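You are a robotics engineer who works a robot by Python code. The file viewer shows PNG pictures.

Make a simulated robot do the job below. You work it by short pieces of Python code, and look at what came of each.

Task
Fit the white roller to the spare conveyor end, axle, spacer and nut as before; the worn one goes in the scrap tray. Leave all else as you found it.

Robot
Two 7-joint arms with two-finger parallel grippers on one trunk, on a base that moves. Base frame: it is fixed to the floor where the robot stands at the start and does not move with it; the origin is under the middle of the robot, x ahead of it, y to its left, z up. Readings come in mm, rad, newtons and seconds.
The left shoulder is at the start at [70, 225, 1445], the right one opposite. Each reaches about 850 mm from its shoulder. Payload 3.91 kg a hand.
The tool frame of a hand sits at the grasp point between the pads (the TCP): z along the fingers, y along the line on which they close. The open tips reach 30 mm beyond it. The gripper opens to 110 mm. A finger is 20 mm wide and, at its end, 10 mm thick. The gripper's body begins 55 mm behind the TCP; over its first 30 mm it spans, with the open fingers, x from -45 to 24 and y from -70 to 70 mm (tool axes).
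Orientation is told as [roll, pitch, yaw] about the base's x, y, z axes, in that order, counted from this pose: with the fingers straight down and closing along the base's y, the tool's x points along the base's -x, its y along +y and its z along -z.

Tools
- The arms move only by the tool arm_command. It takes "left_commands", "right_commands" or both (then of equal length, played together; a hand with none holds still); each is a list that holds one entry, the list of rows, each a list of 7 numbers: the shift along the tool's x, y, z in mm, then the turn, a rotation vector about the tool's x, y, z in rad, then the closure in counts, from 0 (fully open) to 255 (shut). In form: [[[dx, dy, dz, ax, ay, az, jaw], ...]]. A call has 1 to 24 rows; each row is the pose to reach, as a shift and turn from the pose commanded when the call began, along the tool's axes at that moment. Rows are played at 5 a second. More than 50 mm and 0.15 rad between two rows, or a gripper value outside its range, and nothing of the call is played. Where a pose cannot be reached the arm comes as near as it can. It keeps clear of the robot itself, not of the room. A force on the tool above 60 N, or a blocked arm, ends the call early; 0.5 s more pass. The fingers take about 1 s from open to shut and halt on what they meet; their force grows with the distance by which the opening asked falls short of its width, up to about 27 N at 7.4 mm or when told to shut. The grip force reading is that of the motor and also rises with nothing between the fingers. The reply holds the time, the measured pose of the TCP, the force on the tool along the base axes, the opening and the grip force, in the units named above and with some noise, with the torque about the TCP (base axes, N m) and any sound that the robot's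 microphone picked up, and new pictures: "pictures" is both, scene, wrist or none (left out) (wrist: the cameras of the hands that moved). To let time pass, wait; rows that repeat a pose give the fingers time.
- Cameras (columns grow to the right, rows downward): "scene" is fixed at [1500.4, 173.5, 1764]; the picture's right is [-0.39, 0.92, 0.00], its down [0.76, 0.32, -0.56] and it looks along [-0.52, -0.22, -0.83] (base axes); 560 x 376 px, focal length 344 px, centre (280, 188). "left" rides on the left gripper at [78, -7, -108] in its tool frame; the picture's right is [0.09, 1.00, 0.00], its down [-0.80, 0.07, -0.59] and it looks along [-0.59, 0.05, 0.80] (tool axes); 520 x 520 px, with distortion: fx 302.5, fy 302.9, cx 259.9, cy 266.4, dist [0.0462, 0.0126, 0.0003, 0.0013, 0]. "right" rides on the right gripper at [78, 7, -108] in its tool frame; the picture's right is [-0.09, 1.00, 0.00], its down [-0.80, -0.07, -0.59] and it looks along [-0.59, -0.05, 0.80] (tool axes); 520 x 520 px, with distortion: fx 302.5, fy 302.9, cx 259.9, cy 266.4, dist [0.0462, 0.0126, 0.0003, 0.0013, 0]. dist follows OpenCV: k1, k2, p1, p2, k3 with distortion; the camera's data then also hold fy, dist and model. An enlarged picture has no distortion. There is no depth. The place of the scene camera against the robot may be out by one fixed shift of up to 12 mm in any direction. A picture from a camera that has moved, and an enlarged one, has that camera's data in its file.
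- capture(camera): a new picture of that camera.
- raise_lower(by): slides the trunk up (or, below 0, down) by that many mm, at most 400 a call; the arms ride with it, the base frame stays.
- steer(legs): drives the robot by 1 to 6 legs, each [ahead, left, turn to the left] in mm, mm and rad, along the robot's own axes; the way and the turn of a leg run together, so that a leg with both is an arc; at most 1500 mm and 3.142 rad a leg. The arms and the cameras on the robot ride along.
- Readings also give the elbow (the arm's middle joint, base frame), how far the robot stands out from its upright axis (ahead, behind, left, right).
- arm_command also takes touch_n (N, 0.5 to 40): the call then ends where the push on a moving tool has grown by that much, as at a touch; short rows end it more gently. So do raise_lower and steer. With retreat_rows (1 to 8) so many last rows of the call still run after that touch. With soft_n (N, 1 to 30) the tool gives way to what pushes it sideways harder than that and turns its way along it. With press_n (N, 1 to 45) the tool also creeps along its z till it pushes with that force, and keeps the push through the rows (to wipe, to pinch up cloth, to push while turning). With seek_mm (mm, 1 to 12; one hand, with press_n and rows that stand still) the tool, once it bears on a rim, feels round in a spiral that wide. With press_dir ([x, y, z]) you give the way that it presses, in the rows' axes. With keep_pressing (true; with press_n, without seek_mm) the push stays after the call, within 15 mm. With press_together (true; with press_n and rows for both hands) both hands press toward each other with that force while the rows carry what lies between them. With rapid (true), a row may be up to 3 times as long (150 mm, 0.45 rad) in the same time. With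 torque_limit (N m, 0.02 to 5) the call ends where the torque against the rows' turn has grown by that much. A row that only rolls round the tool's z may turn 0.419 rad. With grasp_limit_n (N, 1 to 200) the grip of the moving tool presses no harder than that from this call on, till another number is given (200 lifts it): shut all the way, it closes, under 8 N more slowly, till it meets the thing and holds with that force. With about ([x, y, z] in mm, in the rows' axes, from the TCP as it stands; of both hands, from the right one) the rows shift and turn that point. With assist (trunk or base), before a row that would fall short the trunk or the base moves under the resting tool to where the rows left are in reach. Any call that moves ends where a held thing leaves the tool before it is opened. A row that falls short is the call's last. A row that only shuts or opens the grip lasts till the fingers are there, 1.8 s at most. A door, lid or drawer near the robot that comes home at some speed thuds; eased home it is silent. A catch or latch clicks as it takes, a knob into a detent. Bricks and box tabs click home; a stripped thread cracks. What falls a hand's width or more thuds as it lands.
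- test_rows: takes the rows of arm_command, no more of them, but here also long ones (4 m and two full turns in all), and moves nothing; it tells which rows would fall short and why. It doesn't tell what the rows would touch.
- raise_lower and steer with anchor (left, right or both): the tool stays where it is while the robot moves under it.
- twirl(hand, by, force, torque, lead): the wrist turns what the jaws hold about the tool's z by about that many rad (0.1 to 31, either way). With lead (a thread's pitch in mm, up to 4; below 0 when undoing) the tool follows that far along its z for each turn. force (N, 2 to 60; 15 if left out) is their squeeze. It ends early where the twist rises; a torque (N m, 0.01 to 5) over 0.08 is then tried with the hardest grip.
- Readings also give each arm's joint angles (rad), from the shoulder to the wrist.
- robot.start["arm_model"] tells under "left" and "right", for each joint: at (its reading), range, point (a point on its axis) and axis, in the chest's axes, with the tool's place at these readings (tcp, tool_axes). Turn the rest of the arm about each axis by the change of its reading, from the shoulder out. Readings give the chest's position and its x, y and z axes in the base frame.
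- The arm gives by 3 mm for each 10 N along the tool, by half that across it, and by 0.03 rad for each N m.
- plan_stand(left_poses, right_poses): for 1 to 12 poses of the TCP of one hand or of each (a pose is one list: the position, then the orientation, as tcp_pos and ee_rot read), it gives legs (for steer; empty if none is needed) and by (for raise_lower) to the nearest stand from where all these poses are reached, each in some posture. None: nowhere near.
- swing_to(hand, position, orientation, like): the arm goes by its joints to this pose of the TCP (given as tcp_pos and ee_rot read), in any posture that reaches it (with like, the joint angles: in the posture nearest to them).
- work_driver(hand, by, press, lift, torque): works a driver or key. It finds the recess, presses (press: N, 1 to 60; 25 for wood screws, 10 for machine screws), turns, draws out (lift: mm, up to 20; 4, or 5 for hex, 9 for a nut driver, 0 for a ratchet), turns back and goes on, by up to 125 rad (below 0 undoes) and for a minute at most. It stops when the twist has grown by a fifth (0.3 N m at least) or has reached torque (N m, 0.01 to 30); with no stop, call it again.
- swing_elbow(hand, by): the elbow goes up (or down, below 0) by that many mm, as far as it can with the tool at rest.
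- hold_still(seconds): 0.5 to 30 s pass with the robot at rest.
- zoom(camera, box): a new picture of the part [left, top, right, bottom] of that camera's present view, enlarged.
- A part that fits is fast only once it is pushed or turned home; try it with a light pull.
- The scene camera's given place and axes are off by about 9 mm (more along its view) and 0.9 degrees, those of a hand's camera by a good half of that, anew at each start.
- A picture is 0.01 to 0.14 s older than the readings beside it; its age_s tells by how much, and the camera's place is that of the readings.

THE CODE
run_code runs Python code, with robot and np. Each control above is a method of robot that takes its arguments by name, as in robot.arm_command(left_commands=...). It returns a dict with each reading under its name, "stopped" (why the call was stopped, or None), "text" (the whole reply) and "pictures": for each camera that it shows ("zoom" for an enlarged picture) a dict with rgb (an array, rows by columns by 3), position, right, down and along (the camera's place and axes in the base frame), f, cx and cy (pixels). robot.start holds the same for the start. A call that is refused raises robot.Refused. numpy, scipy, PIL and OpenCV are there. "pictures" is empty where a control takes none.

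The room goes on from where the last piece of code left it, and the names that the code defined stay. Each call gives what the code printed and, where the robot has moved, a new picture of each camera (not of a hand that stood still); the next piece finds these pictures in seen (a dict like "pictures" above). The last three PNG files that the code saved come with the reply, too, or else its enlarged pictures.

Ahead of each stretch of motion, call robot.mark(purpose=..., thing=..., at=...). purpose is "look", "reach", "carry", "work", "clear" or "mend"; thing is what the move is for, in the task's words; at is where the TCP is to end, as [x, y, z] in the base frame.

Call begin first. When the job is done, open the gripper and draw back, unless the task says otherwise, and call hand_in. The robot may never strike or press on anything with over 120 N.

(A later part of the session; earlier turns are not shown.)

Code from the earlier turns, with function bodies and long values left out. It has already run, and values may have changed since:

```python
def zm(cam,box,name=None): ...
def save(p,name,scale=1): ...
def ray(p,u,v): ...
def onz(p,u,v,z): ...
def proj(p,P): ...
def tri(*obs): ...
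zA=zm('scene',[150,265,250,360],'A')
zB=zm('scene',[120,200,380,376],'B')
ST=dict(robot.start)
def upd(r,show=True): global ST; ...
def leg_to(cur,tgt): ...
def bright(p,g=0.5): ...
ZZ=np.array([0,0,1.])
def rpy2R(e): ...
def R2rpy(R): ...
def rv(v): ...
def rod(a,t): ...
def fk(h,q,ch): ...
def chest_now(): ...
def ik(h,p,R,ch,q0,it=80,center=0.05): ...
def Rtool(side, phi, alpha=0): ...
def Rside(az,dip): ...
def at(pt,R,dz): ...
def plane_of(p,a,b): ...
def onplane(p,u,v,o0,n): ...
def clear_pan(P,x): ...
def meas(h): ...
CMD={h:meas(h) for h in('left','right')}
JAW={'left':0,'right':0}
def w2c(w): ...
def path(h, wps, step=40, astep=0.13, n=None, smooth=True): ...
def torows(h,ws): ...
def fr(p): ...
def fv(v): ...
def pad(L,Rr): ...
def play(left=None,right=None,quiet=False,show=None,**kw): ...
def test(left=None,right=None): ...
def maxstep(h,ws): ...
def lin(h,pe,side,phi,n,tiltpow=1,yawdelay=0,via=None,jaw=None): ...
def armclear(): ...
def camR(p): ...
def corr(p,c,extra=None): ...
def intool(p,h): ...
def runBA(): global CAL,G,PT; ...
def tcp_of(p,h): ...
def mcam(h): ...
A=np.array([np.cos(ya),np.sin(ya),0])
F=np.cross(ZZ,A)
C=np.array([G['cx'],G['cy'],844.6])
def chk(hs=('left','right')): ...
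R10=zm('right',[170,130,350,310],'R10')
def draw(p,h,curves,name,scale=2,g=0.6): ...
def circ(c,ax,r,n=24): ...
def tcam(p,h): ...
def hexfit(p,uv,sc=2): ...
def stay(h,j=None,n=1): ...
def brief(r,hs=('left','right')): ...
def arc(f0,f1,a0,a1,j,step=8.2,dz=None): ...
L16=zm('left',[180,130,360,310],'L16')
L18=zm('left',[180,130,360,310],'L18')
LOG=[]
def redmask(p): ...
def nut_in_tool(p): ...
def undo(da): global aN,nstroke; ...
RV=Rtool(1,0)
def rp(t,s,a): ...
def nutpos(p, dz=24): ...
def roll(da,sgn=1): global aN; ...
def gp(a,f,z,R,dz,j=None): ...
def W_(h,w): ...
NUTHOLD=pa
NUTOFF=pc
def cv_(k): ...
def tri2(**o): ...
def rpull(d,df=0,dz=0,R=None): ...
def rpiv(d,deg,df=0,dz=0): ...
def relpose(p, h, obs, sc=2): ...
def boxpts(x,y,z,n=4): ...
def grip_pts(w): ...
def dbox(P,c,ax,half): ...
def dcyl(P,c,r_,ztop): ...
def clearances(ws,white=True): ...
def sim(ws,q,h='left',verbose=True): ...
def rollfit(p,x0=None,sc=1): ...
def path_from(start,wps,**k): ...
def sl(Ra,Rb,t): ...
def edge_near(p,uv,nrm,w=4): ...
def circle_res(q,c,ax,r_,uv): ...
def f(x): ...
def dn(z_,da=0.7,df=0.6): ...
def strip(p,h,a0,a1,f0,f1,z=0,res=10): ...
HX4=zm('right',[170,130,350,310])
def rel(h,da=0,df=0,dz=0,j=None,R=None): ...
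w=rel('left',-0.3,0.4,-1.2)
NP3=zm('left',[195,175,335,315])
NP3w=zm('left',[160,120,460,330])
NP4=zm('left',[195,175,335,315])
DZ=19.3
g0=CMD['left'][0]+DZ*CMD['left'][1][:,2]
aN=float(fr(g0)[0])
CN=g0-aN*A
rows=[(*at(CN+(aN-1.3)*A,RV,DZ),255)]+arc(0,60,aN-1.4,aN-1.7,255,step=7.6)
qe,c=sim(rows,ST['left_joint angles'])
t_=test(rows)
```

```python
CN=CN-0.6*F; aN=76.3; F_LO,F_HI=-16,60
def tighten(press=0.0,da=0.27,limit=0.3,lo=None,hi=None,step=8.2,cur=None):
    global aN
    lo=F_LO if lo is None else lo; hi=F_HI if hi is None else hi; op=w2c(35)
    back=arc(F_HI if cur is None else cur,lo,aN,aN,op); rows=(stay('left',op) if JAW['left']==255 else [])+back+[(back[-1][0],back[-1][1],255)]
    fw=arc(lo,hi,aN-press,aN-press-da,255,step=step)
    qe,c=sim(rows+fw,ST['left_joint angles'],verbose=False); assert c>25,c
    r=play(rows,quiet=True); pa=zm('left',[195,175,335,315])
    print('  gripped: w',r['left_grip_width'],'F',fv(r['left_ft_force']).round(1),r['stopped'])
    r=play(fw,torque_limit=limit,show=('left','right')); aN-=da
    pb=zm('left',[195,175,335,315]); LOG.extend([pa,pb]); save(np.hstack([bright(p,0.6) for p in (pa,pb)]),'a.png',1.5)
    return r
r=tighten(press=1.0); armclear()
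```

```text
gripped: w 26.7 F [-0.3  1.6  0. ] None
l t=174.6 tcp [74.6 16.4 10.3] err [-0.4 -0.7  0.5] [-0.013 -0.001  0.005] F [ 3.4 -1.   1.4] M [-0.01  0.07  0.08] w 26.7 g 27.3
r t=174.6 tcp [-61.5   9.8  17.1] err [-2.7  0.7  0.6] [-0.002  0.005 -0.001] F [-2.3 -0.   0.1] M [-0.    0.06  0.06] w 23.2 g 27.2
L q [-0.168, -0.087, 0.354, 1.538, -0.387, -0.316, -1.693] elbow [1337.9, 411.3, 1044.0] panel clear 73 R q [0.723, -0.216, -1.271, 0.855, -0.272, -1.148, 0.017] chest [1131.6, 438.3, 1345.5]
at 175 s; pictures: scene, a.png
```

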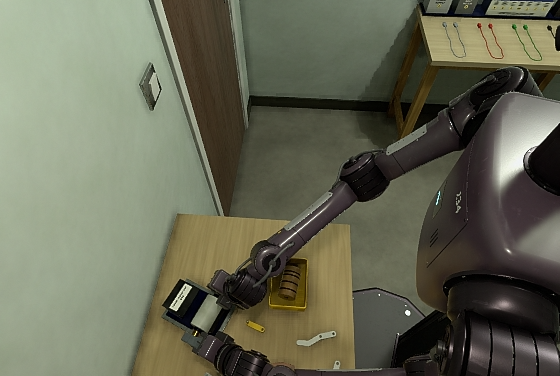

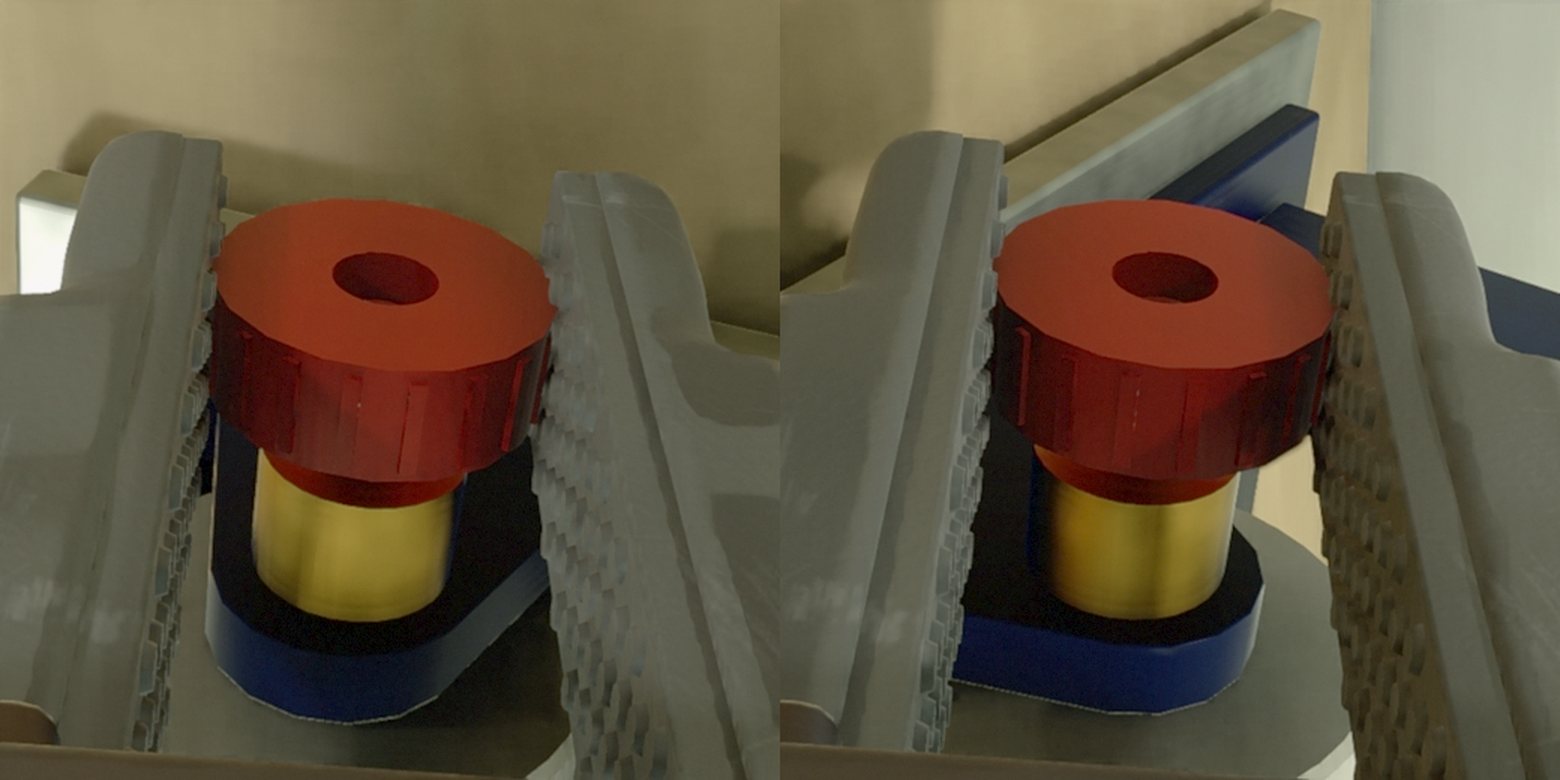

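```python
op=w2c(33); S0F=0.0; aN=76.0
rows=stay('left',op)+arc(60,8,aN,aN,op); JAW['left']=op; rows+=[rp(8,0,aN),rp(6,0,aN)]
robot.mark(purpose='work',thing='nut',at=[float(x) for x in rows[-1][0]])
r=play(rows); sh=r['left_grip_width']/2-13.0+0.9
p=zm('left',[195,175,335,315]); LOG.append(p); xf,face,y0=nutpos(p); print(xf,face,y0,sh)
S0F=-(y0-0.15); sp=sm=sh+0.9
for i in range(2):
    r,(xf,f2,y0)=roll(-0.85,-1); d=face-f2; face=f2
    if r['stopped'] or d<0.1: break
save(np.hstack([bright(p,0.6) for p in LOG[-3:]]),'a.png',1)
```

```text
l t=177.6 tcp [75.7  1.3 25.2] err [-0.3  1.   1.1] [-0.004 -0.006  0.004] F [ 0.4 -0.5  0.5] M [0. 0. 0.] w 33.5 g 0.0
3.76 79.69 -0.33 4.65
t 180.0 a 75.15 (3.54, 79.37, 4.07) FL [-0.1 -2.1 -0.7] w 33.9 FR [ 0.2  1.1 -0.1] None {}
t 182.3 a 74.3 (4.21, 78.41, 3.23) FL [ 0.5 -2.6 -1.3] w 33.9 FR [-0.9  0.4 -0.6] None {}
at 182 s; pictures: scene, left, a.png
```

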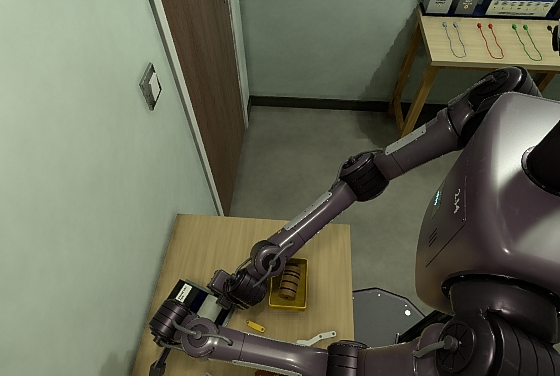

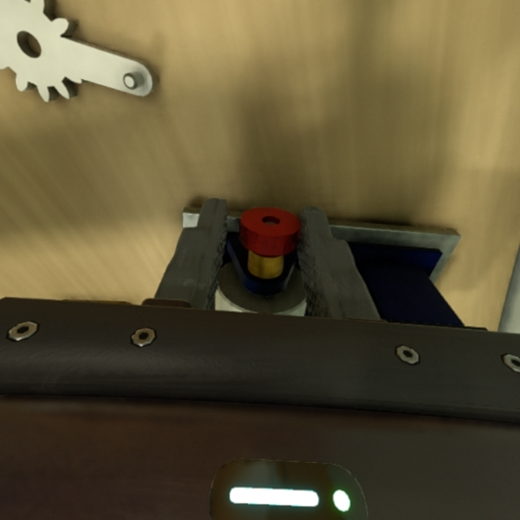

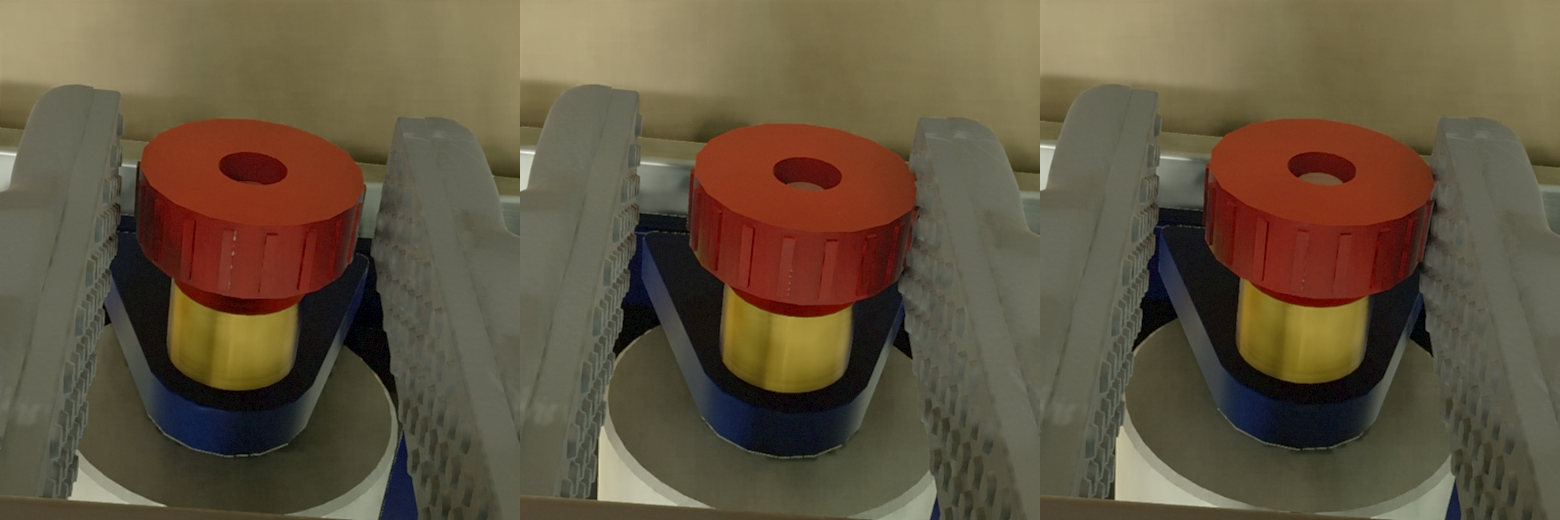

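```python
sp=sm=sh+1.1
for i in range(3):
    r,(xf,f2,y0)=roll(-0.6,-1); d=face-f2; face=f2
    if r['stopped'] or face<76.5: break
save(np.hstack([bright(p,0.6) for p in LOG[-3:]]),'a.png',1)
HX5=zm('right',[170,130,350,310]); save(np.hstack([bright(p,0.5) for p in (HX4,HX5)]),'b.png',1.5)
```

```text
t 184.7 a 73.7 (4.65, 77.96, 3.7) FL [-0.8 -3.2 -0.4] w 33.9 FR [ 0.5  0.1 -0.4] None {}
t 187.2 a 73.1 (3.9, 77.41, 3.25) FL [ 1.3 -2.2 -0.8] w 33.9 FR [ 0.1  1.  -1. ] None {}
t 189.7 a 72.5 (4.1, 76.37, 3.8) FL [-0.2 -3.1  1.1] w 33.9 FR [-0.2 -0.   0.2] None {}
at 190 s; pictures: scene, a.png, b.png
```

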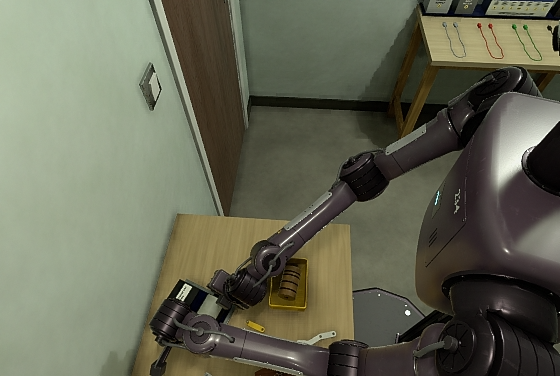

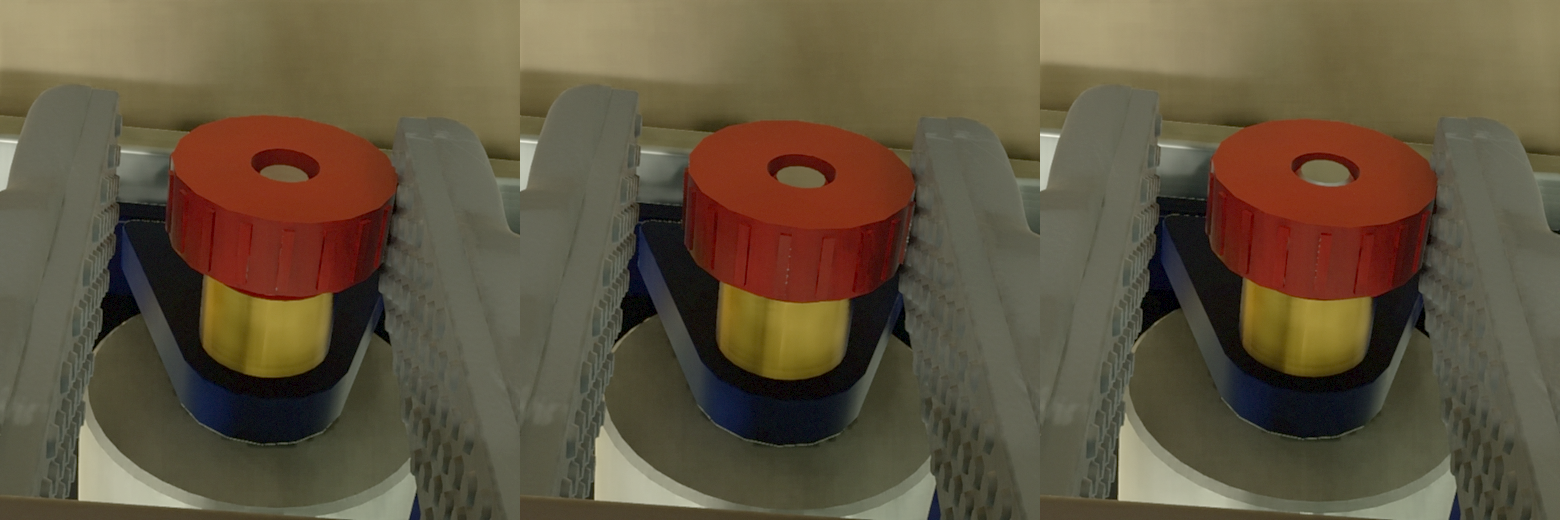

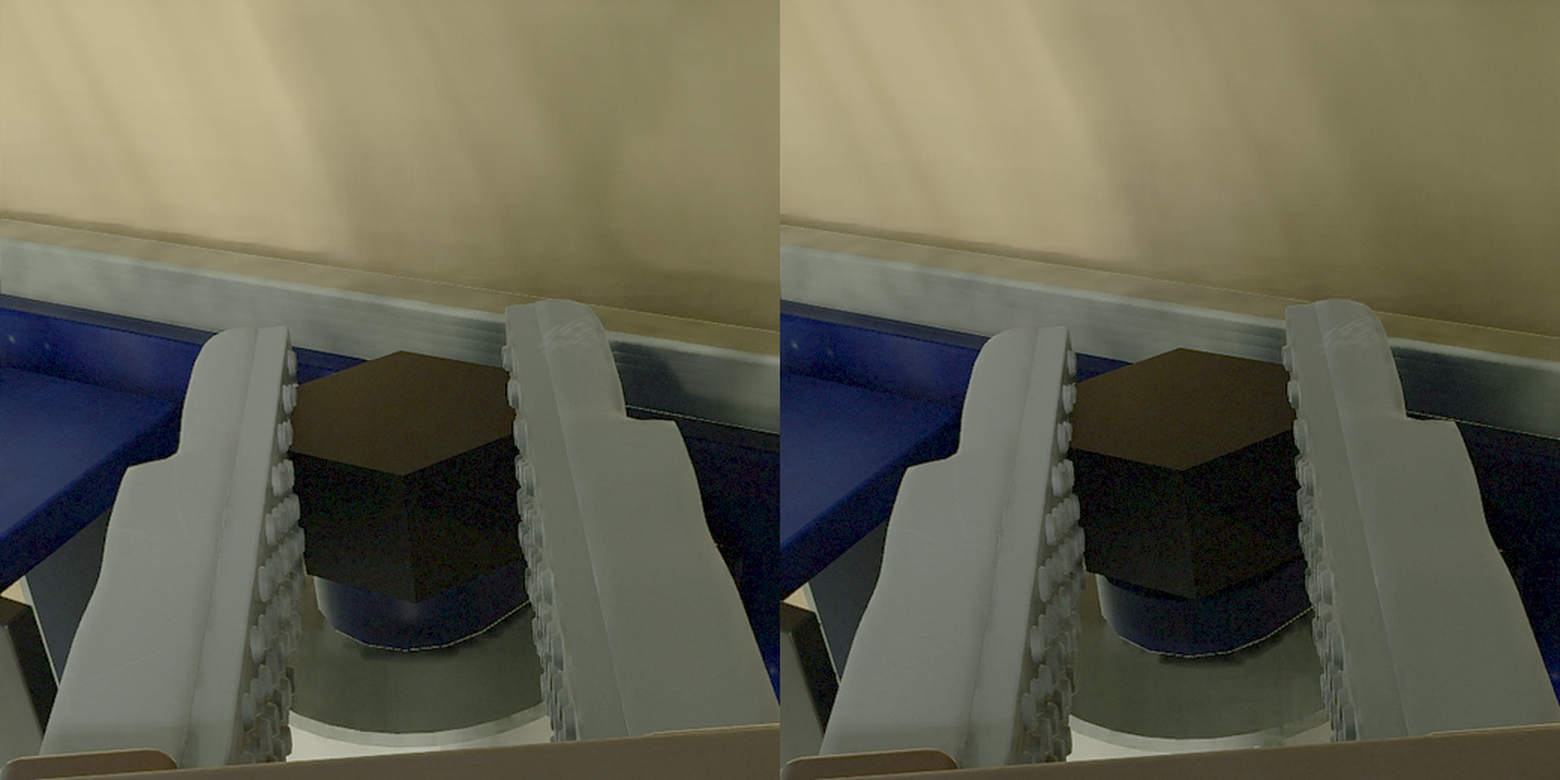

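```python
s1,s2=-sm,sp
rows=[rp(6,s1,aN)]+[rp(t,s1,aN+0.5*(t-6)/33) for t in np.linspace(6,39,5)[1:]]+[rp(39,s2,aN+0.5)]+[rp(t,s2,aN+0.5) for t in np.linspace(39,6,5)[1:]]
r=play(rows,[rel('right',min(1.5,0.3*(i+1))) for i in range(10)]); aN+=0.5
p=zm('left',[195,175,335,315]); LOG.append(p); print(nutpos(p))
r,_=roll(-0.6,-1)
save(np.hstack([bright(p,0.6) for p in LOG[-2:]]),'a.png',1.5)
HX5=zm('right',[170,130,350,310]); save(np.hstack([bright(p,0.5) for p in (HX4,HX5)]),'b.png',1.5)
```

```text
l t=192.1 tcp [73.5  4.  24.4] err [ 0.5 -2.6  0.3] [-0.006 -0.002  0.003] F [ 0.1 -3.3 -2. ] M [-0.06 -0.   -0.05] w 33.9 g 1.8
r t=192.1 tcp [-60.9   9.7  16.7] err [-3.6  0.6  0.2] [-0.002  0.005  0.001] F [ 0.6 -0.1 -0.8] M [ 0.01 -0.01  0.06] w 23.2 g 26.7
(4.27, 76.78, 3.23)
t 194.4 a 72.4 (4.2, 76.54, 3.13) FL [-0.8 -3.1 -1.3] w 33.9 FR [ 0.8  0.  -0.1] None {}
at 194 s; pictures: scene, a.png, b.png
```

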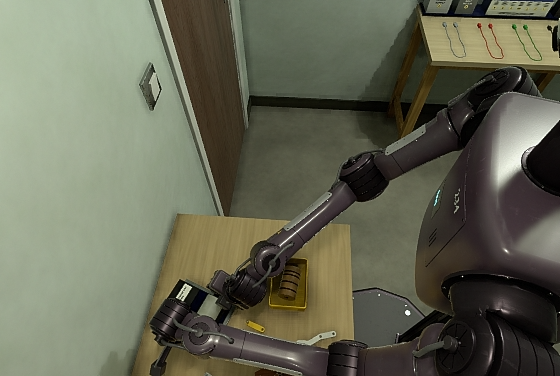

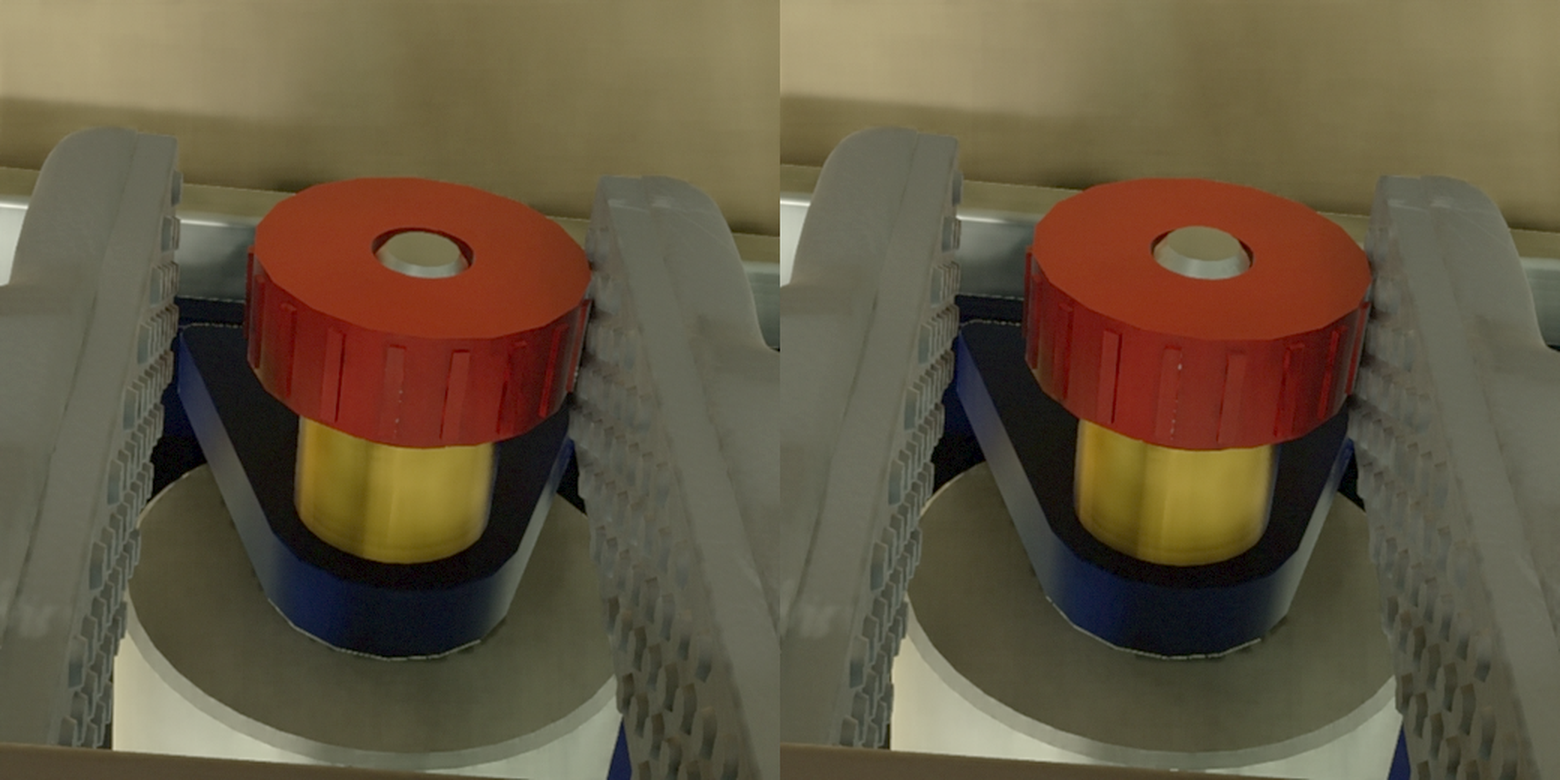

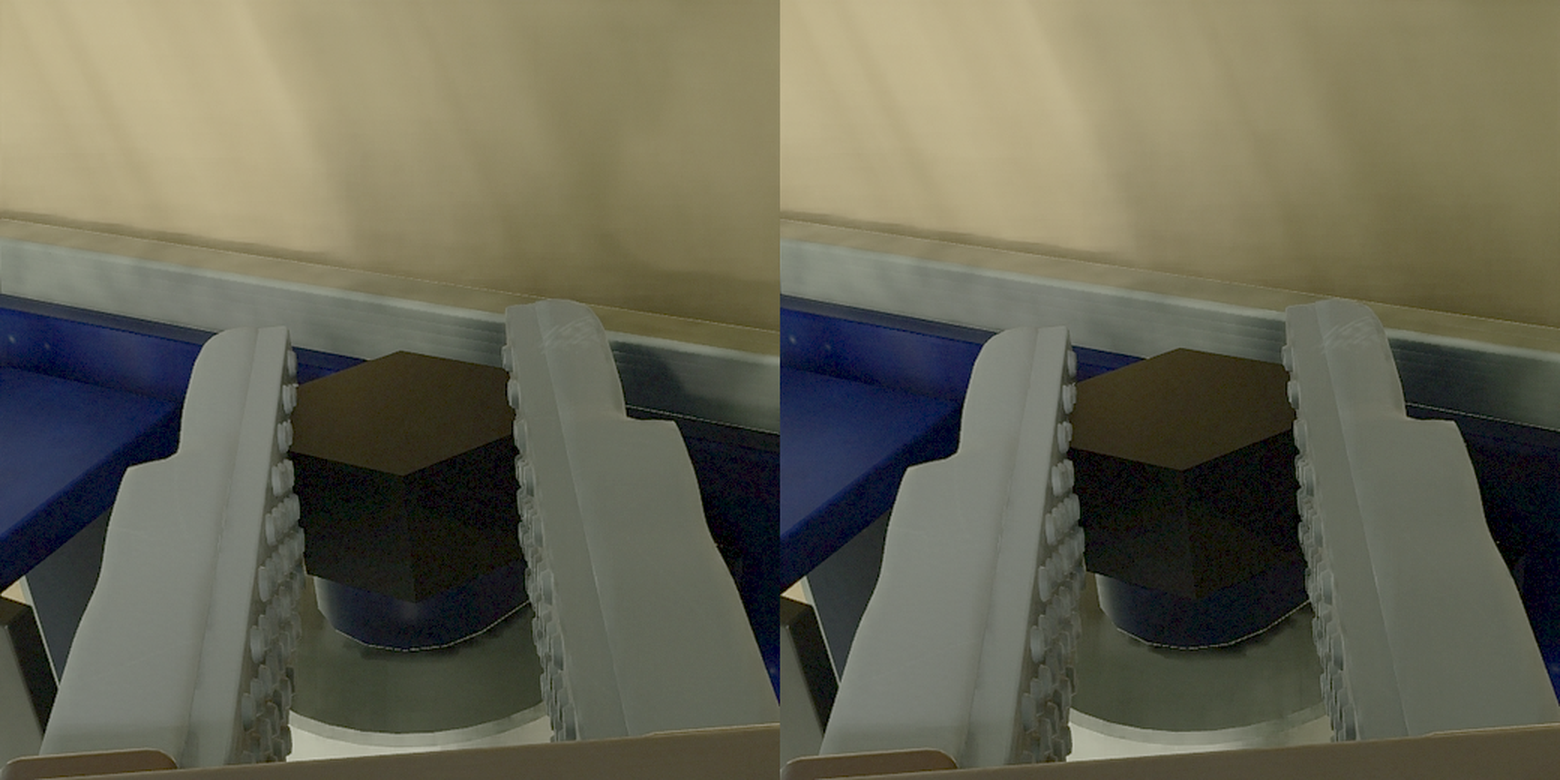

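```python
CN=CN+0.4*F; aN=72.2; op=JAW['left']
r=play([(*at(CN+aN*A+1.0*F,Rtool(1,-3),22.5),op),(*at(CN+aN*A,Rtool(1,-10),20.5),op),(*at(CN+aN*A,Rtool(1,-16),DZ),op)])
p=zm('left',[195,175,335,315]); xf,face,y0=nutpos(p,DZ); print(xf,face,y0)
CN=CN+Rtool(1,-16)[:,1]*float(np.clip(y0-0.3,-1,1))*0.7
w=at(CN+aN*A,Rtool(1,-16),DZ)
r=play(([(*w,op)] if abs(y0-0.3)>0.5 else [])+[(*w,255) if abs(y0-0.3)>0.5 else stay('left',255)[0]]); pa=zm('left',[195,175,335,315])
r=play(arc(-16,60,aN,aN-0.15,255,step=4.5),torque_limit=0.3,show=('left','right'))
pb=zm('left',[195,175,335,315]); save(np.hstack([bright(p,0.6) for p in (pa,pb)]),'a.png',1.5)
def phi_now(): z=meas('left')[1][:,2]; return np.degrees(np.arctan2(-z@F,-z[2]))
print('phi',phi_now())
```

```text
l t=195.5 tcp [72.  -5.4 19.7] err [-0.2 -0.9  1. ] [0.002 0.    0.003] F [ 0.4  0.5 -0.7] M [0.04 0.02 0.01] w 33.6 g 0.1
4.17 76.55 -1.4
l t=196.3 tcp [72.8 -3.6 19.3] err [0.6 0.3 0.5] [-0.004 -0.002  0.003] F [0.4 0.9 0.2] M [ 0.06  0.   -0.02] w 25.2 g 27.1
l t=200.1 tcp [73.  16.1 13.5] err [0. 0. 0.] [0. 0. 0.] F [-0.5 -0.2 -0.1] M [ 0.12 -0.02 -0.05] w 25.3 g 26.5
r t=200.1 tcp [-60.9  10.2  16.7] err [-3.6  1.1  0.2] [-0.016  0.006  0.001] F [ 2.7 -1.7  0.5] M [-0.08 -0.04  0.03] w 23.3 g 27.1
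   !! stopped in row 17 (left hand): the torque grew by the amount asked; the commanded pose is now the measured one {'stopped in row 17 (left hand)': 'the torque grew by the amount asked; the commanded pose is now the measured one'}
phi 51.738399410646934
at 200 s; pictures: scene, left, a.png
```

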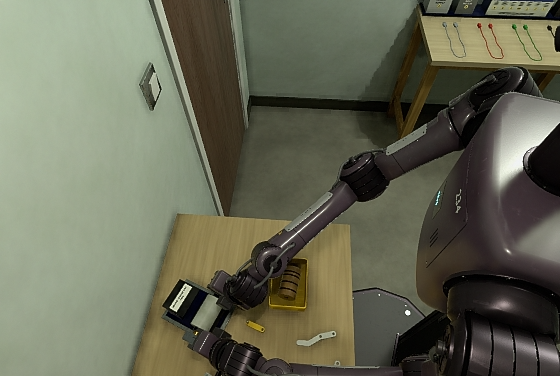

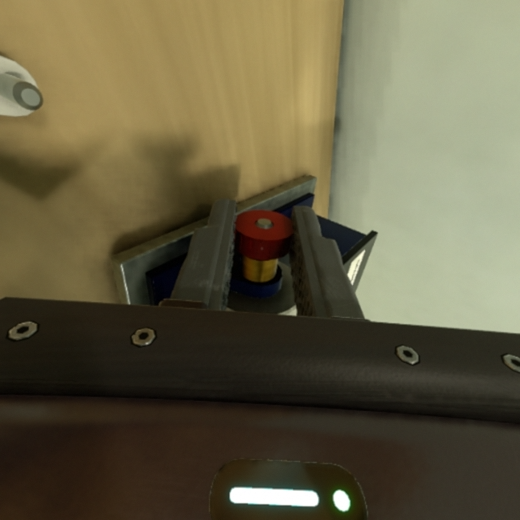

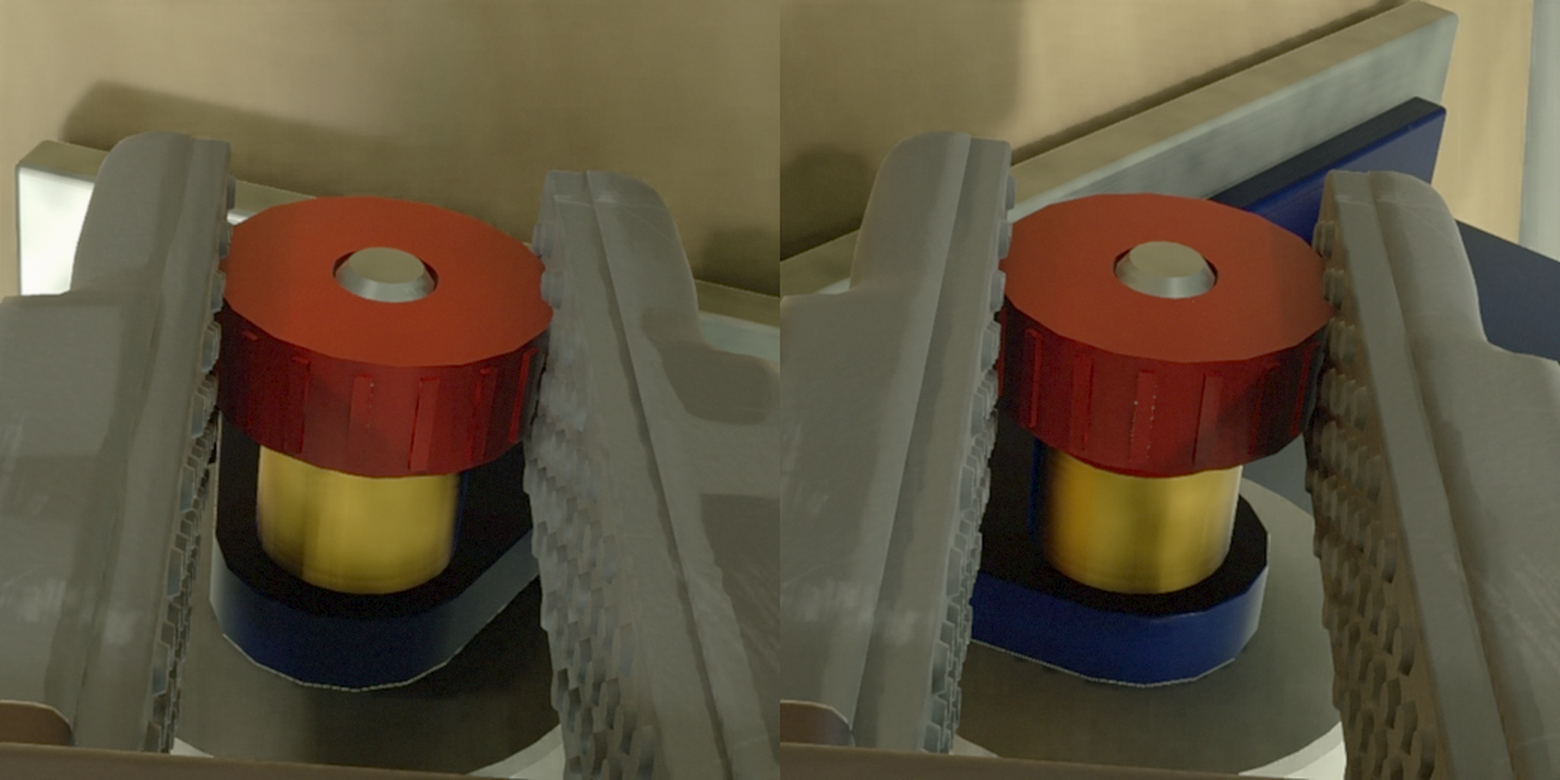

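```python
NT1=zm('left',[180,130,360,310]); 
save(np.hstack([bright(p,0.6)[210:500,130:360] for p in (L16,L18,NT1)]),'a.png',2.4)
NT2=zm('left',[222,200,312,290]); save(bright(NT2,0.55),'b.png',2)
HX6=zm('right',[170,130,350,310]); save(np.hstack([bright(p,0.42)[220:500,170:370] for p in (R10,HX4,HX6)]),'c.png',2.6)
```

```text
at 200 s; pictures: a.png, b.png, c.png
```

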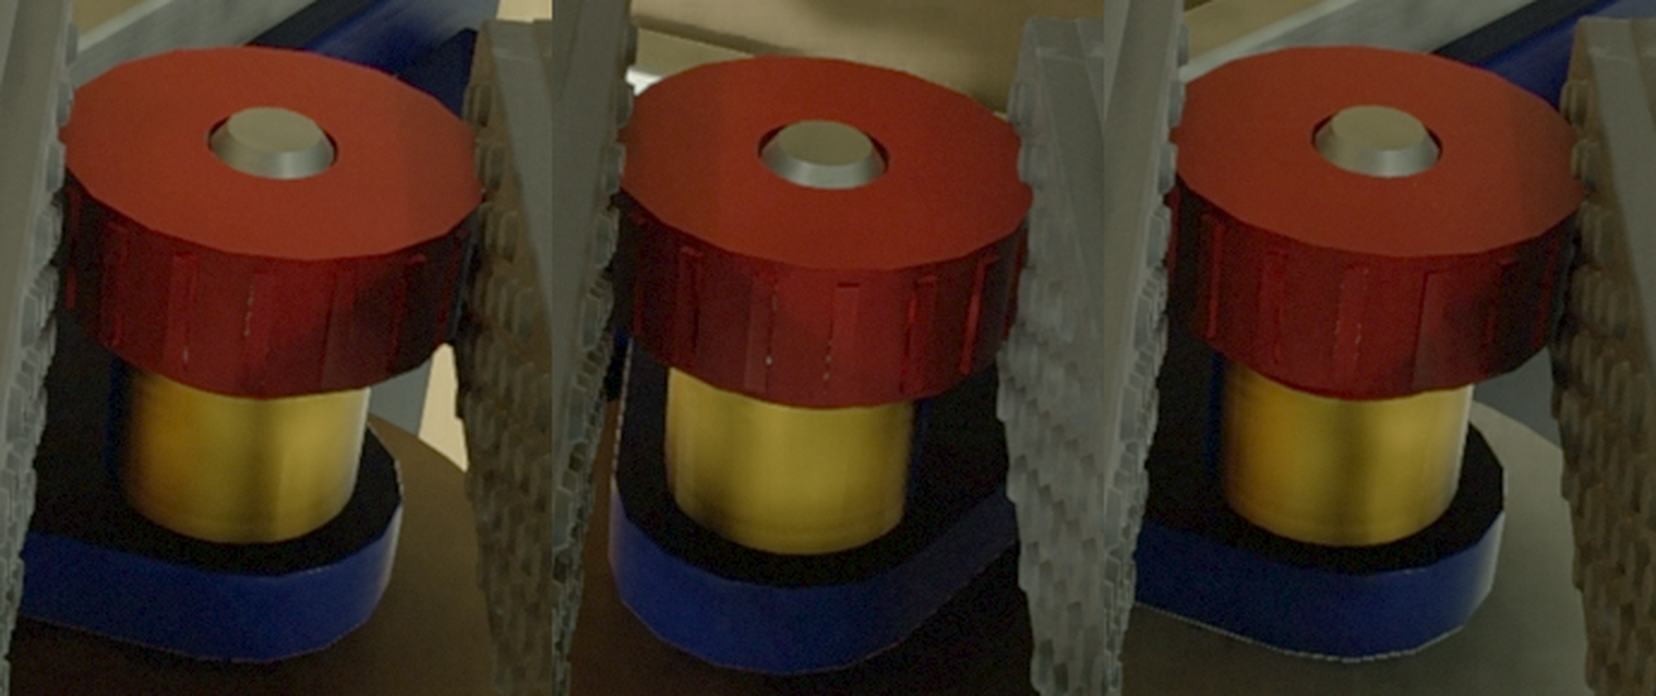

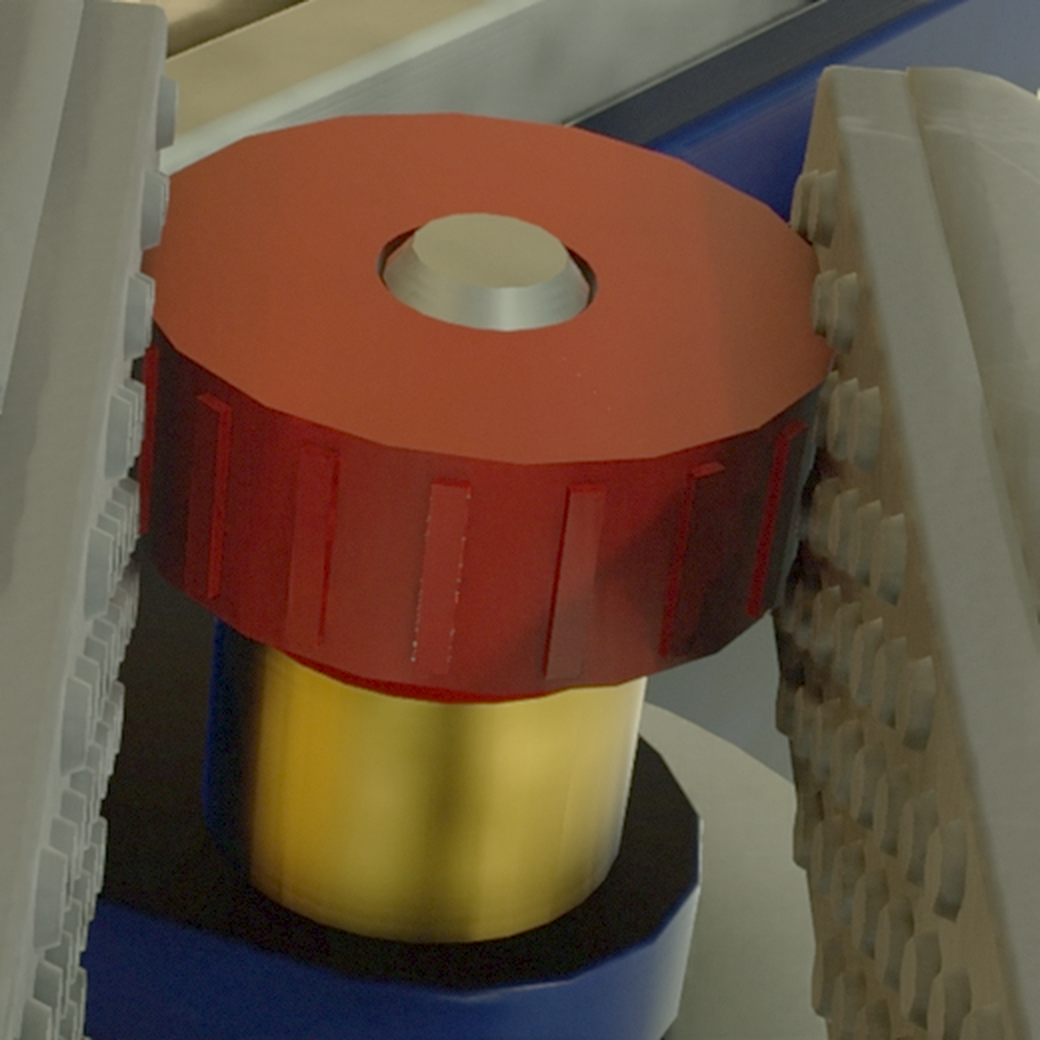

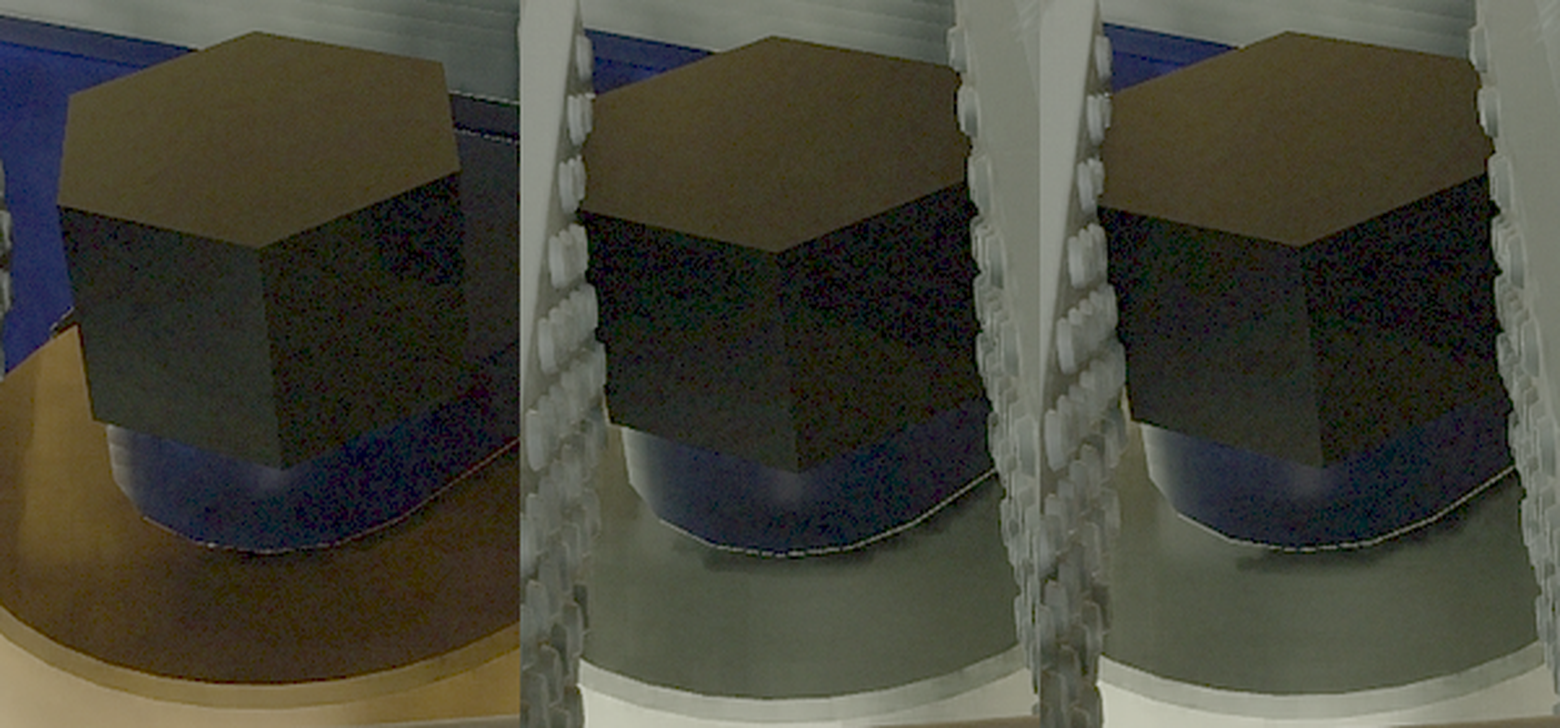

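```python
pl_,Rl_=CMD['left']; pr_,Rr_=CMD['right']
Lp=stay('left',w2c(38)); Rp=stay('right',w2c(36)); JAW['left']=w2c(38); JAW['right']=w2c(36)
Lp+=path('left',[(pl_-28*Rl_[:,2]+3*A,Rl_,w2c(42)),(C+90*A+105*F+125*ZZ,Rtool(1,40),0)],n=8)
Rp+=path('right',[(pr_-28*Rr_[:,2]-4*A,Rr_,w2c(40)),(C-105*A+85*F+135*ZZ,Rr_,0)],n=8)
qe,c=sim(Lp,ST['left_joint angles'],verbose=False); print(c); t_=test(Lp,Rp)
if c>25 and 'every row' in t_['text']:
    robot.mark(purpose='clear',thing='spare conveyor end',at=[float(x) for x in Lp[-1][0]])
    r=play(Lp,Rp); armclear()
    e1=zm('scene',[150,265,250,360]); e2=zm('scene',[120,200,380,376])
    save(np.vstack([np.hstack([zA['rgb'],e1['rgb']]),np.hstack([zB['rgb'],e2['rgb']])]),'a.png',1.5)
    save(bright(zm('left',[160,70,380,290]),0.6),'b.png',2); save(bright(zm('right',[150,100,370,320]),0.55),'c.png',2)
```

```text
52.89674430925055
every row is in reach
l t=203.5 tcp [ 86.8 104.4 124.4] err [-3.2 -0.6 -0.6] [-0.003 -0.006 -0.001] F [-0.9 -0.6 -0.8] M [ 0.03 -0.03 -0.01] w 109.7 g 0.0
r t=203.5 tcp [-108.7   88.3  134.6] err [-3.7  3.3 -0.4] [-0.014  0.003  0.005] F [ 0.2  0.2 -0.6] M [-0.01 -0.01 -0.01] w 110.0 g 0.0
L q [-0.23, -0.154, 0.546, 2.105, -0.892, -1.061, -1.278] elbow [1319.0, 430.5, 1050.3] panel clear 57 R q [0.524, 0.017, -1.098, 1.606, -0.424, -1.625, 0.016] chest [1131.2, 438.9, 1343.6]
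at 204 s; pictures: scene, right, left, a.png, b.png, c.png
```

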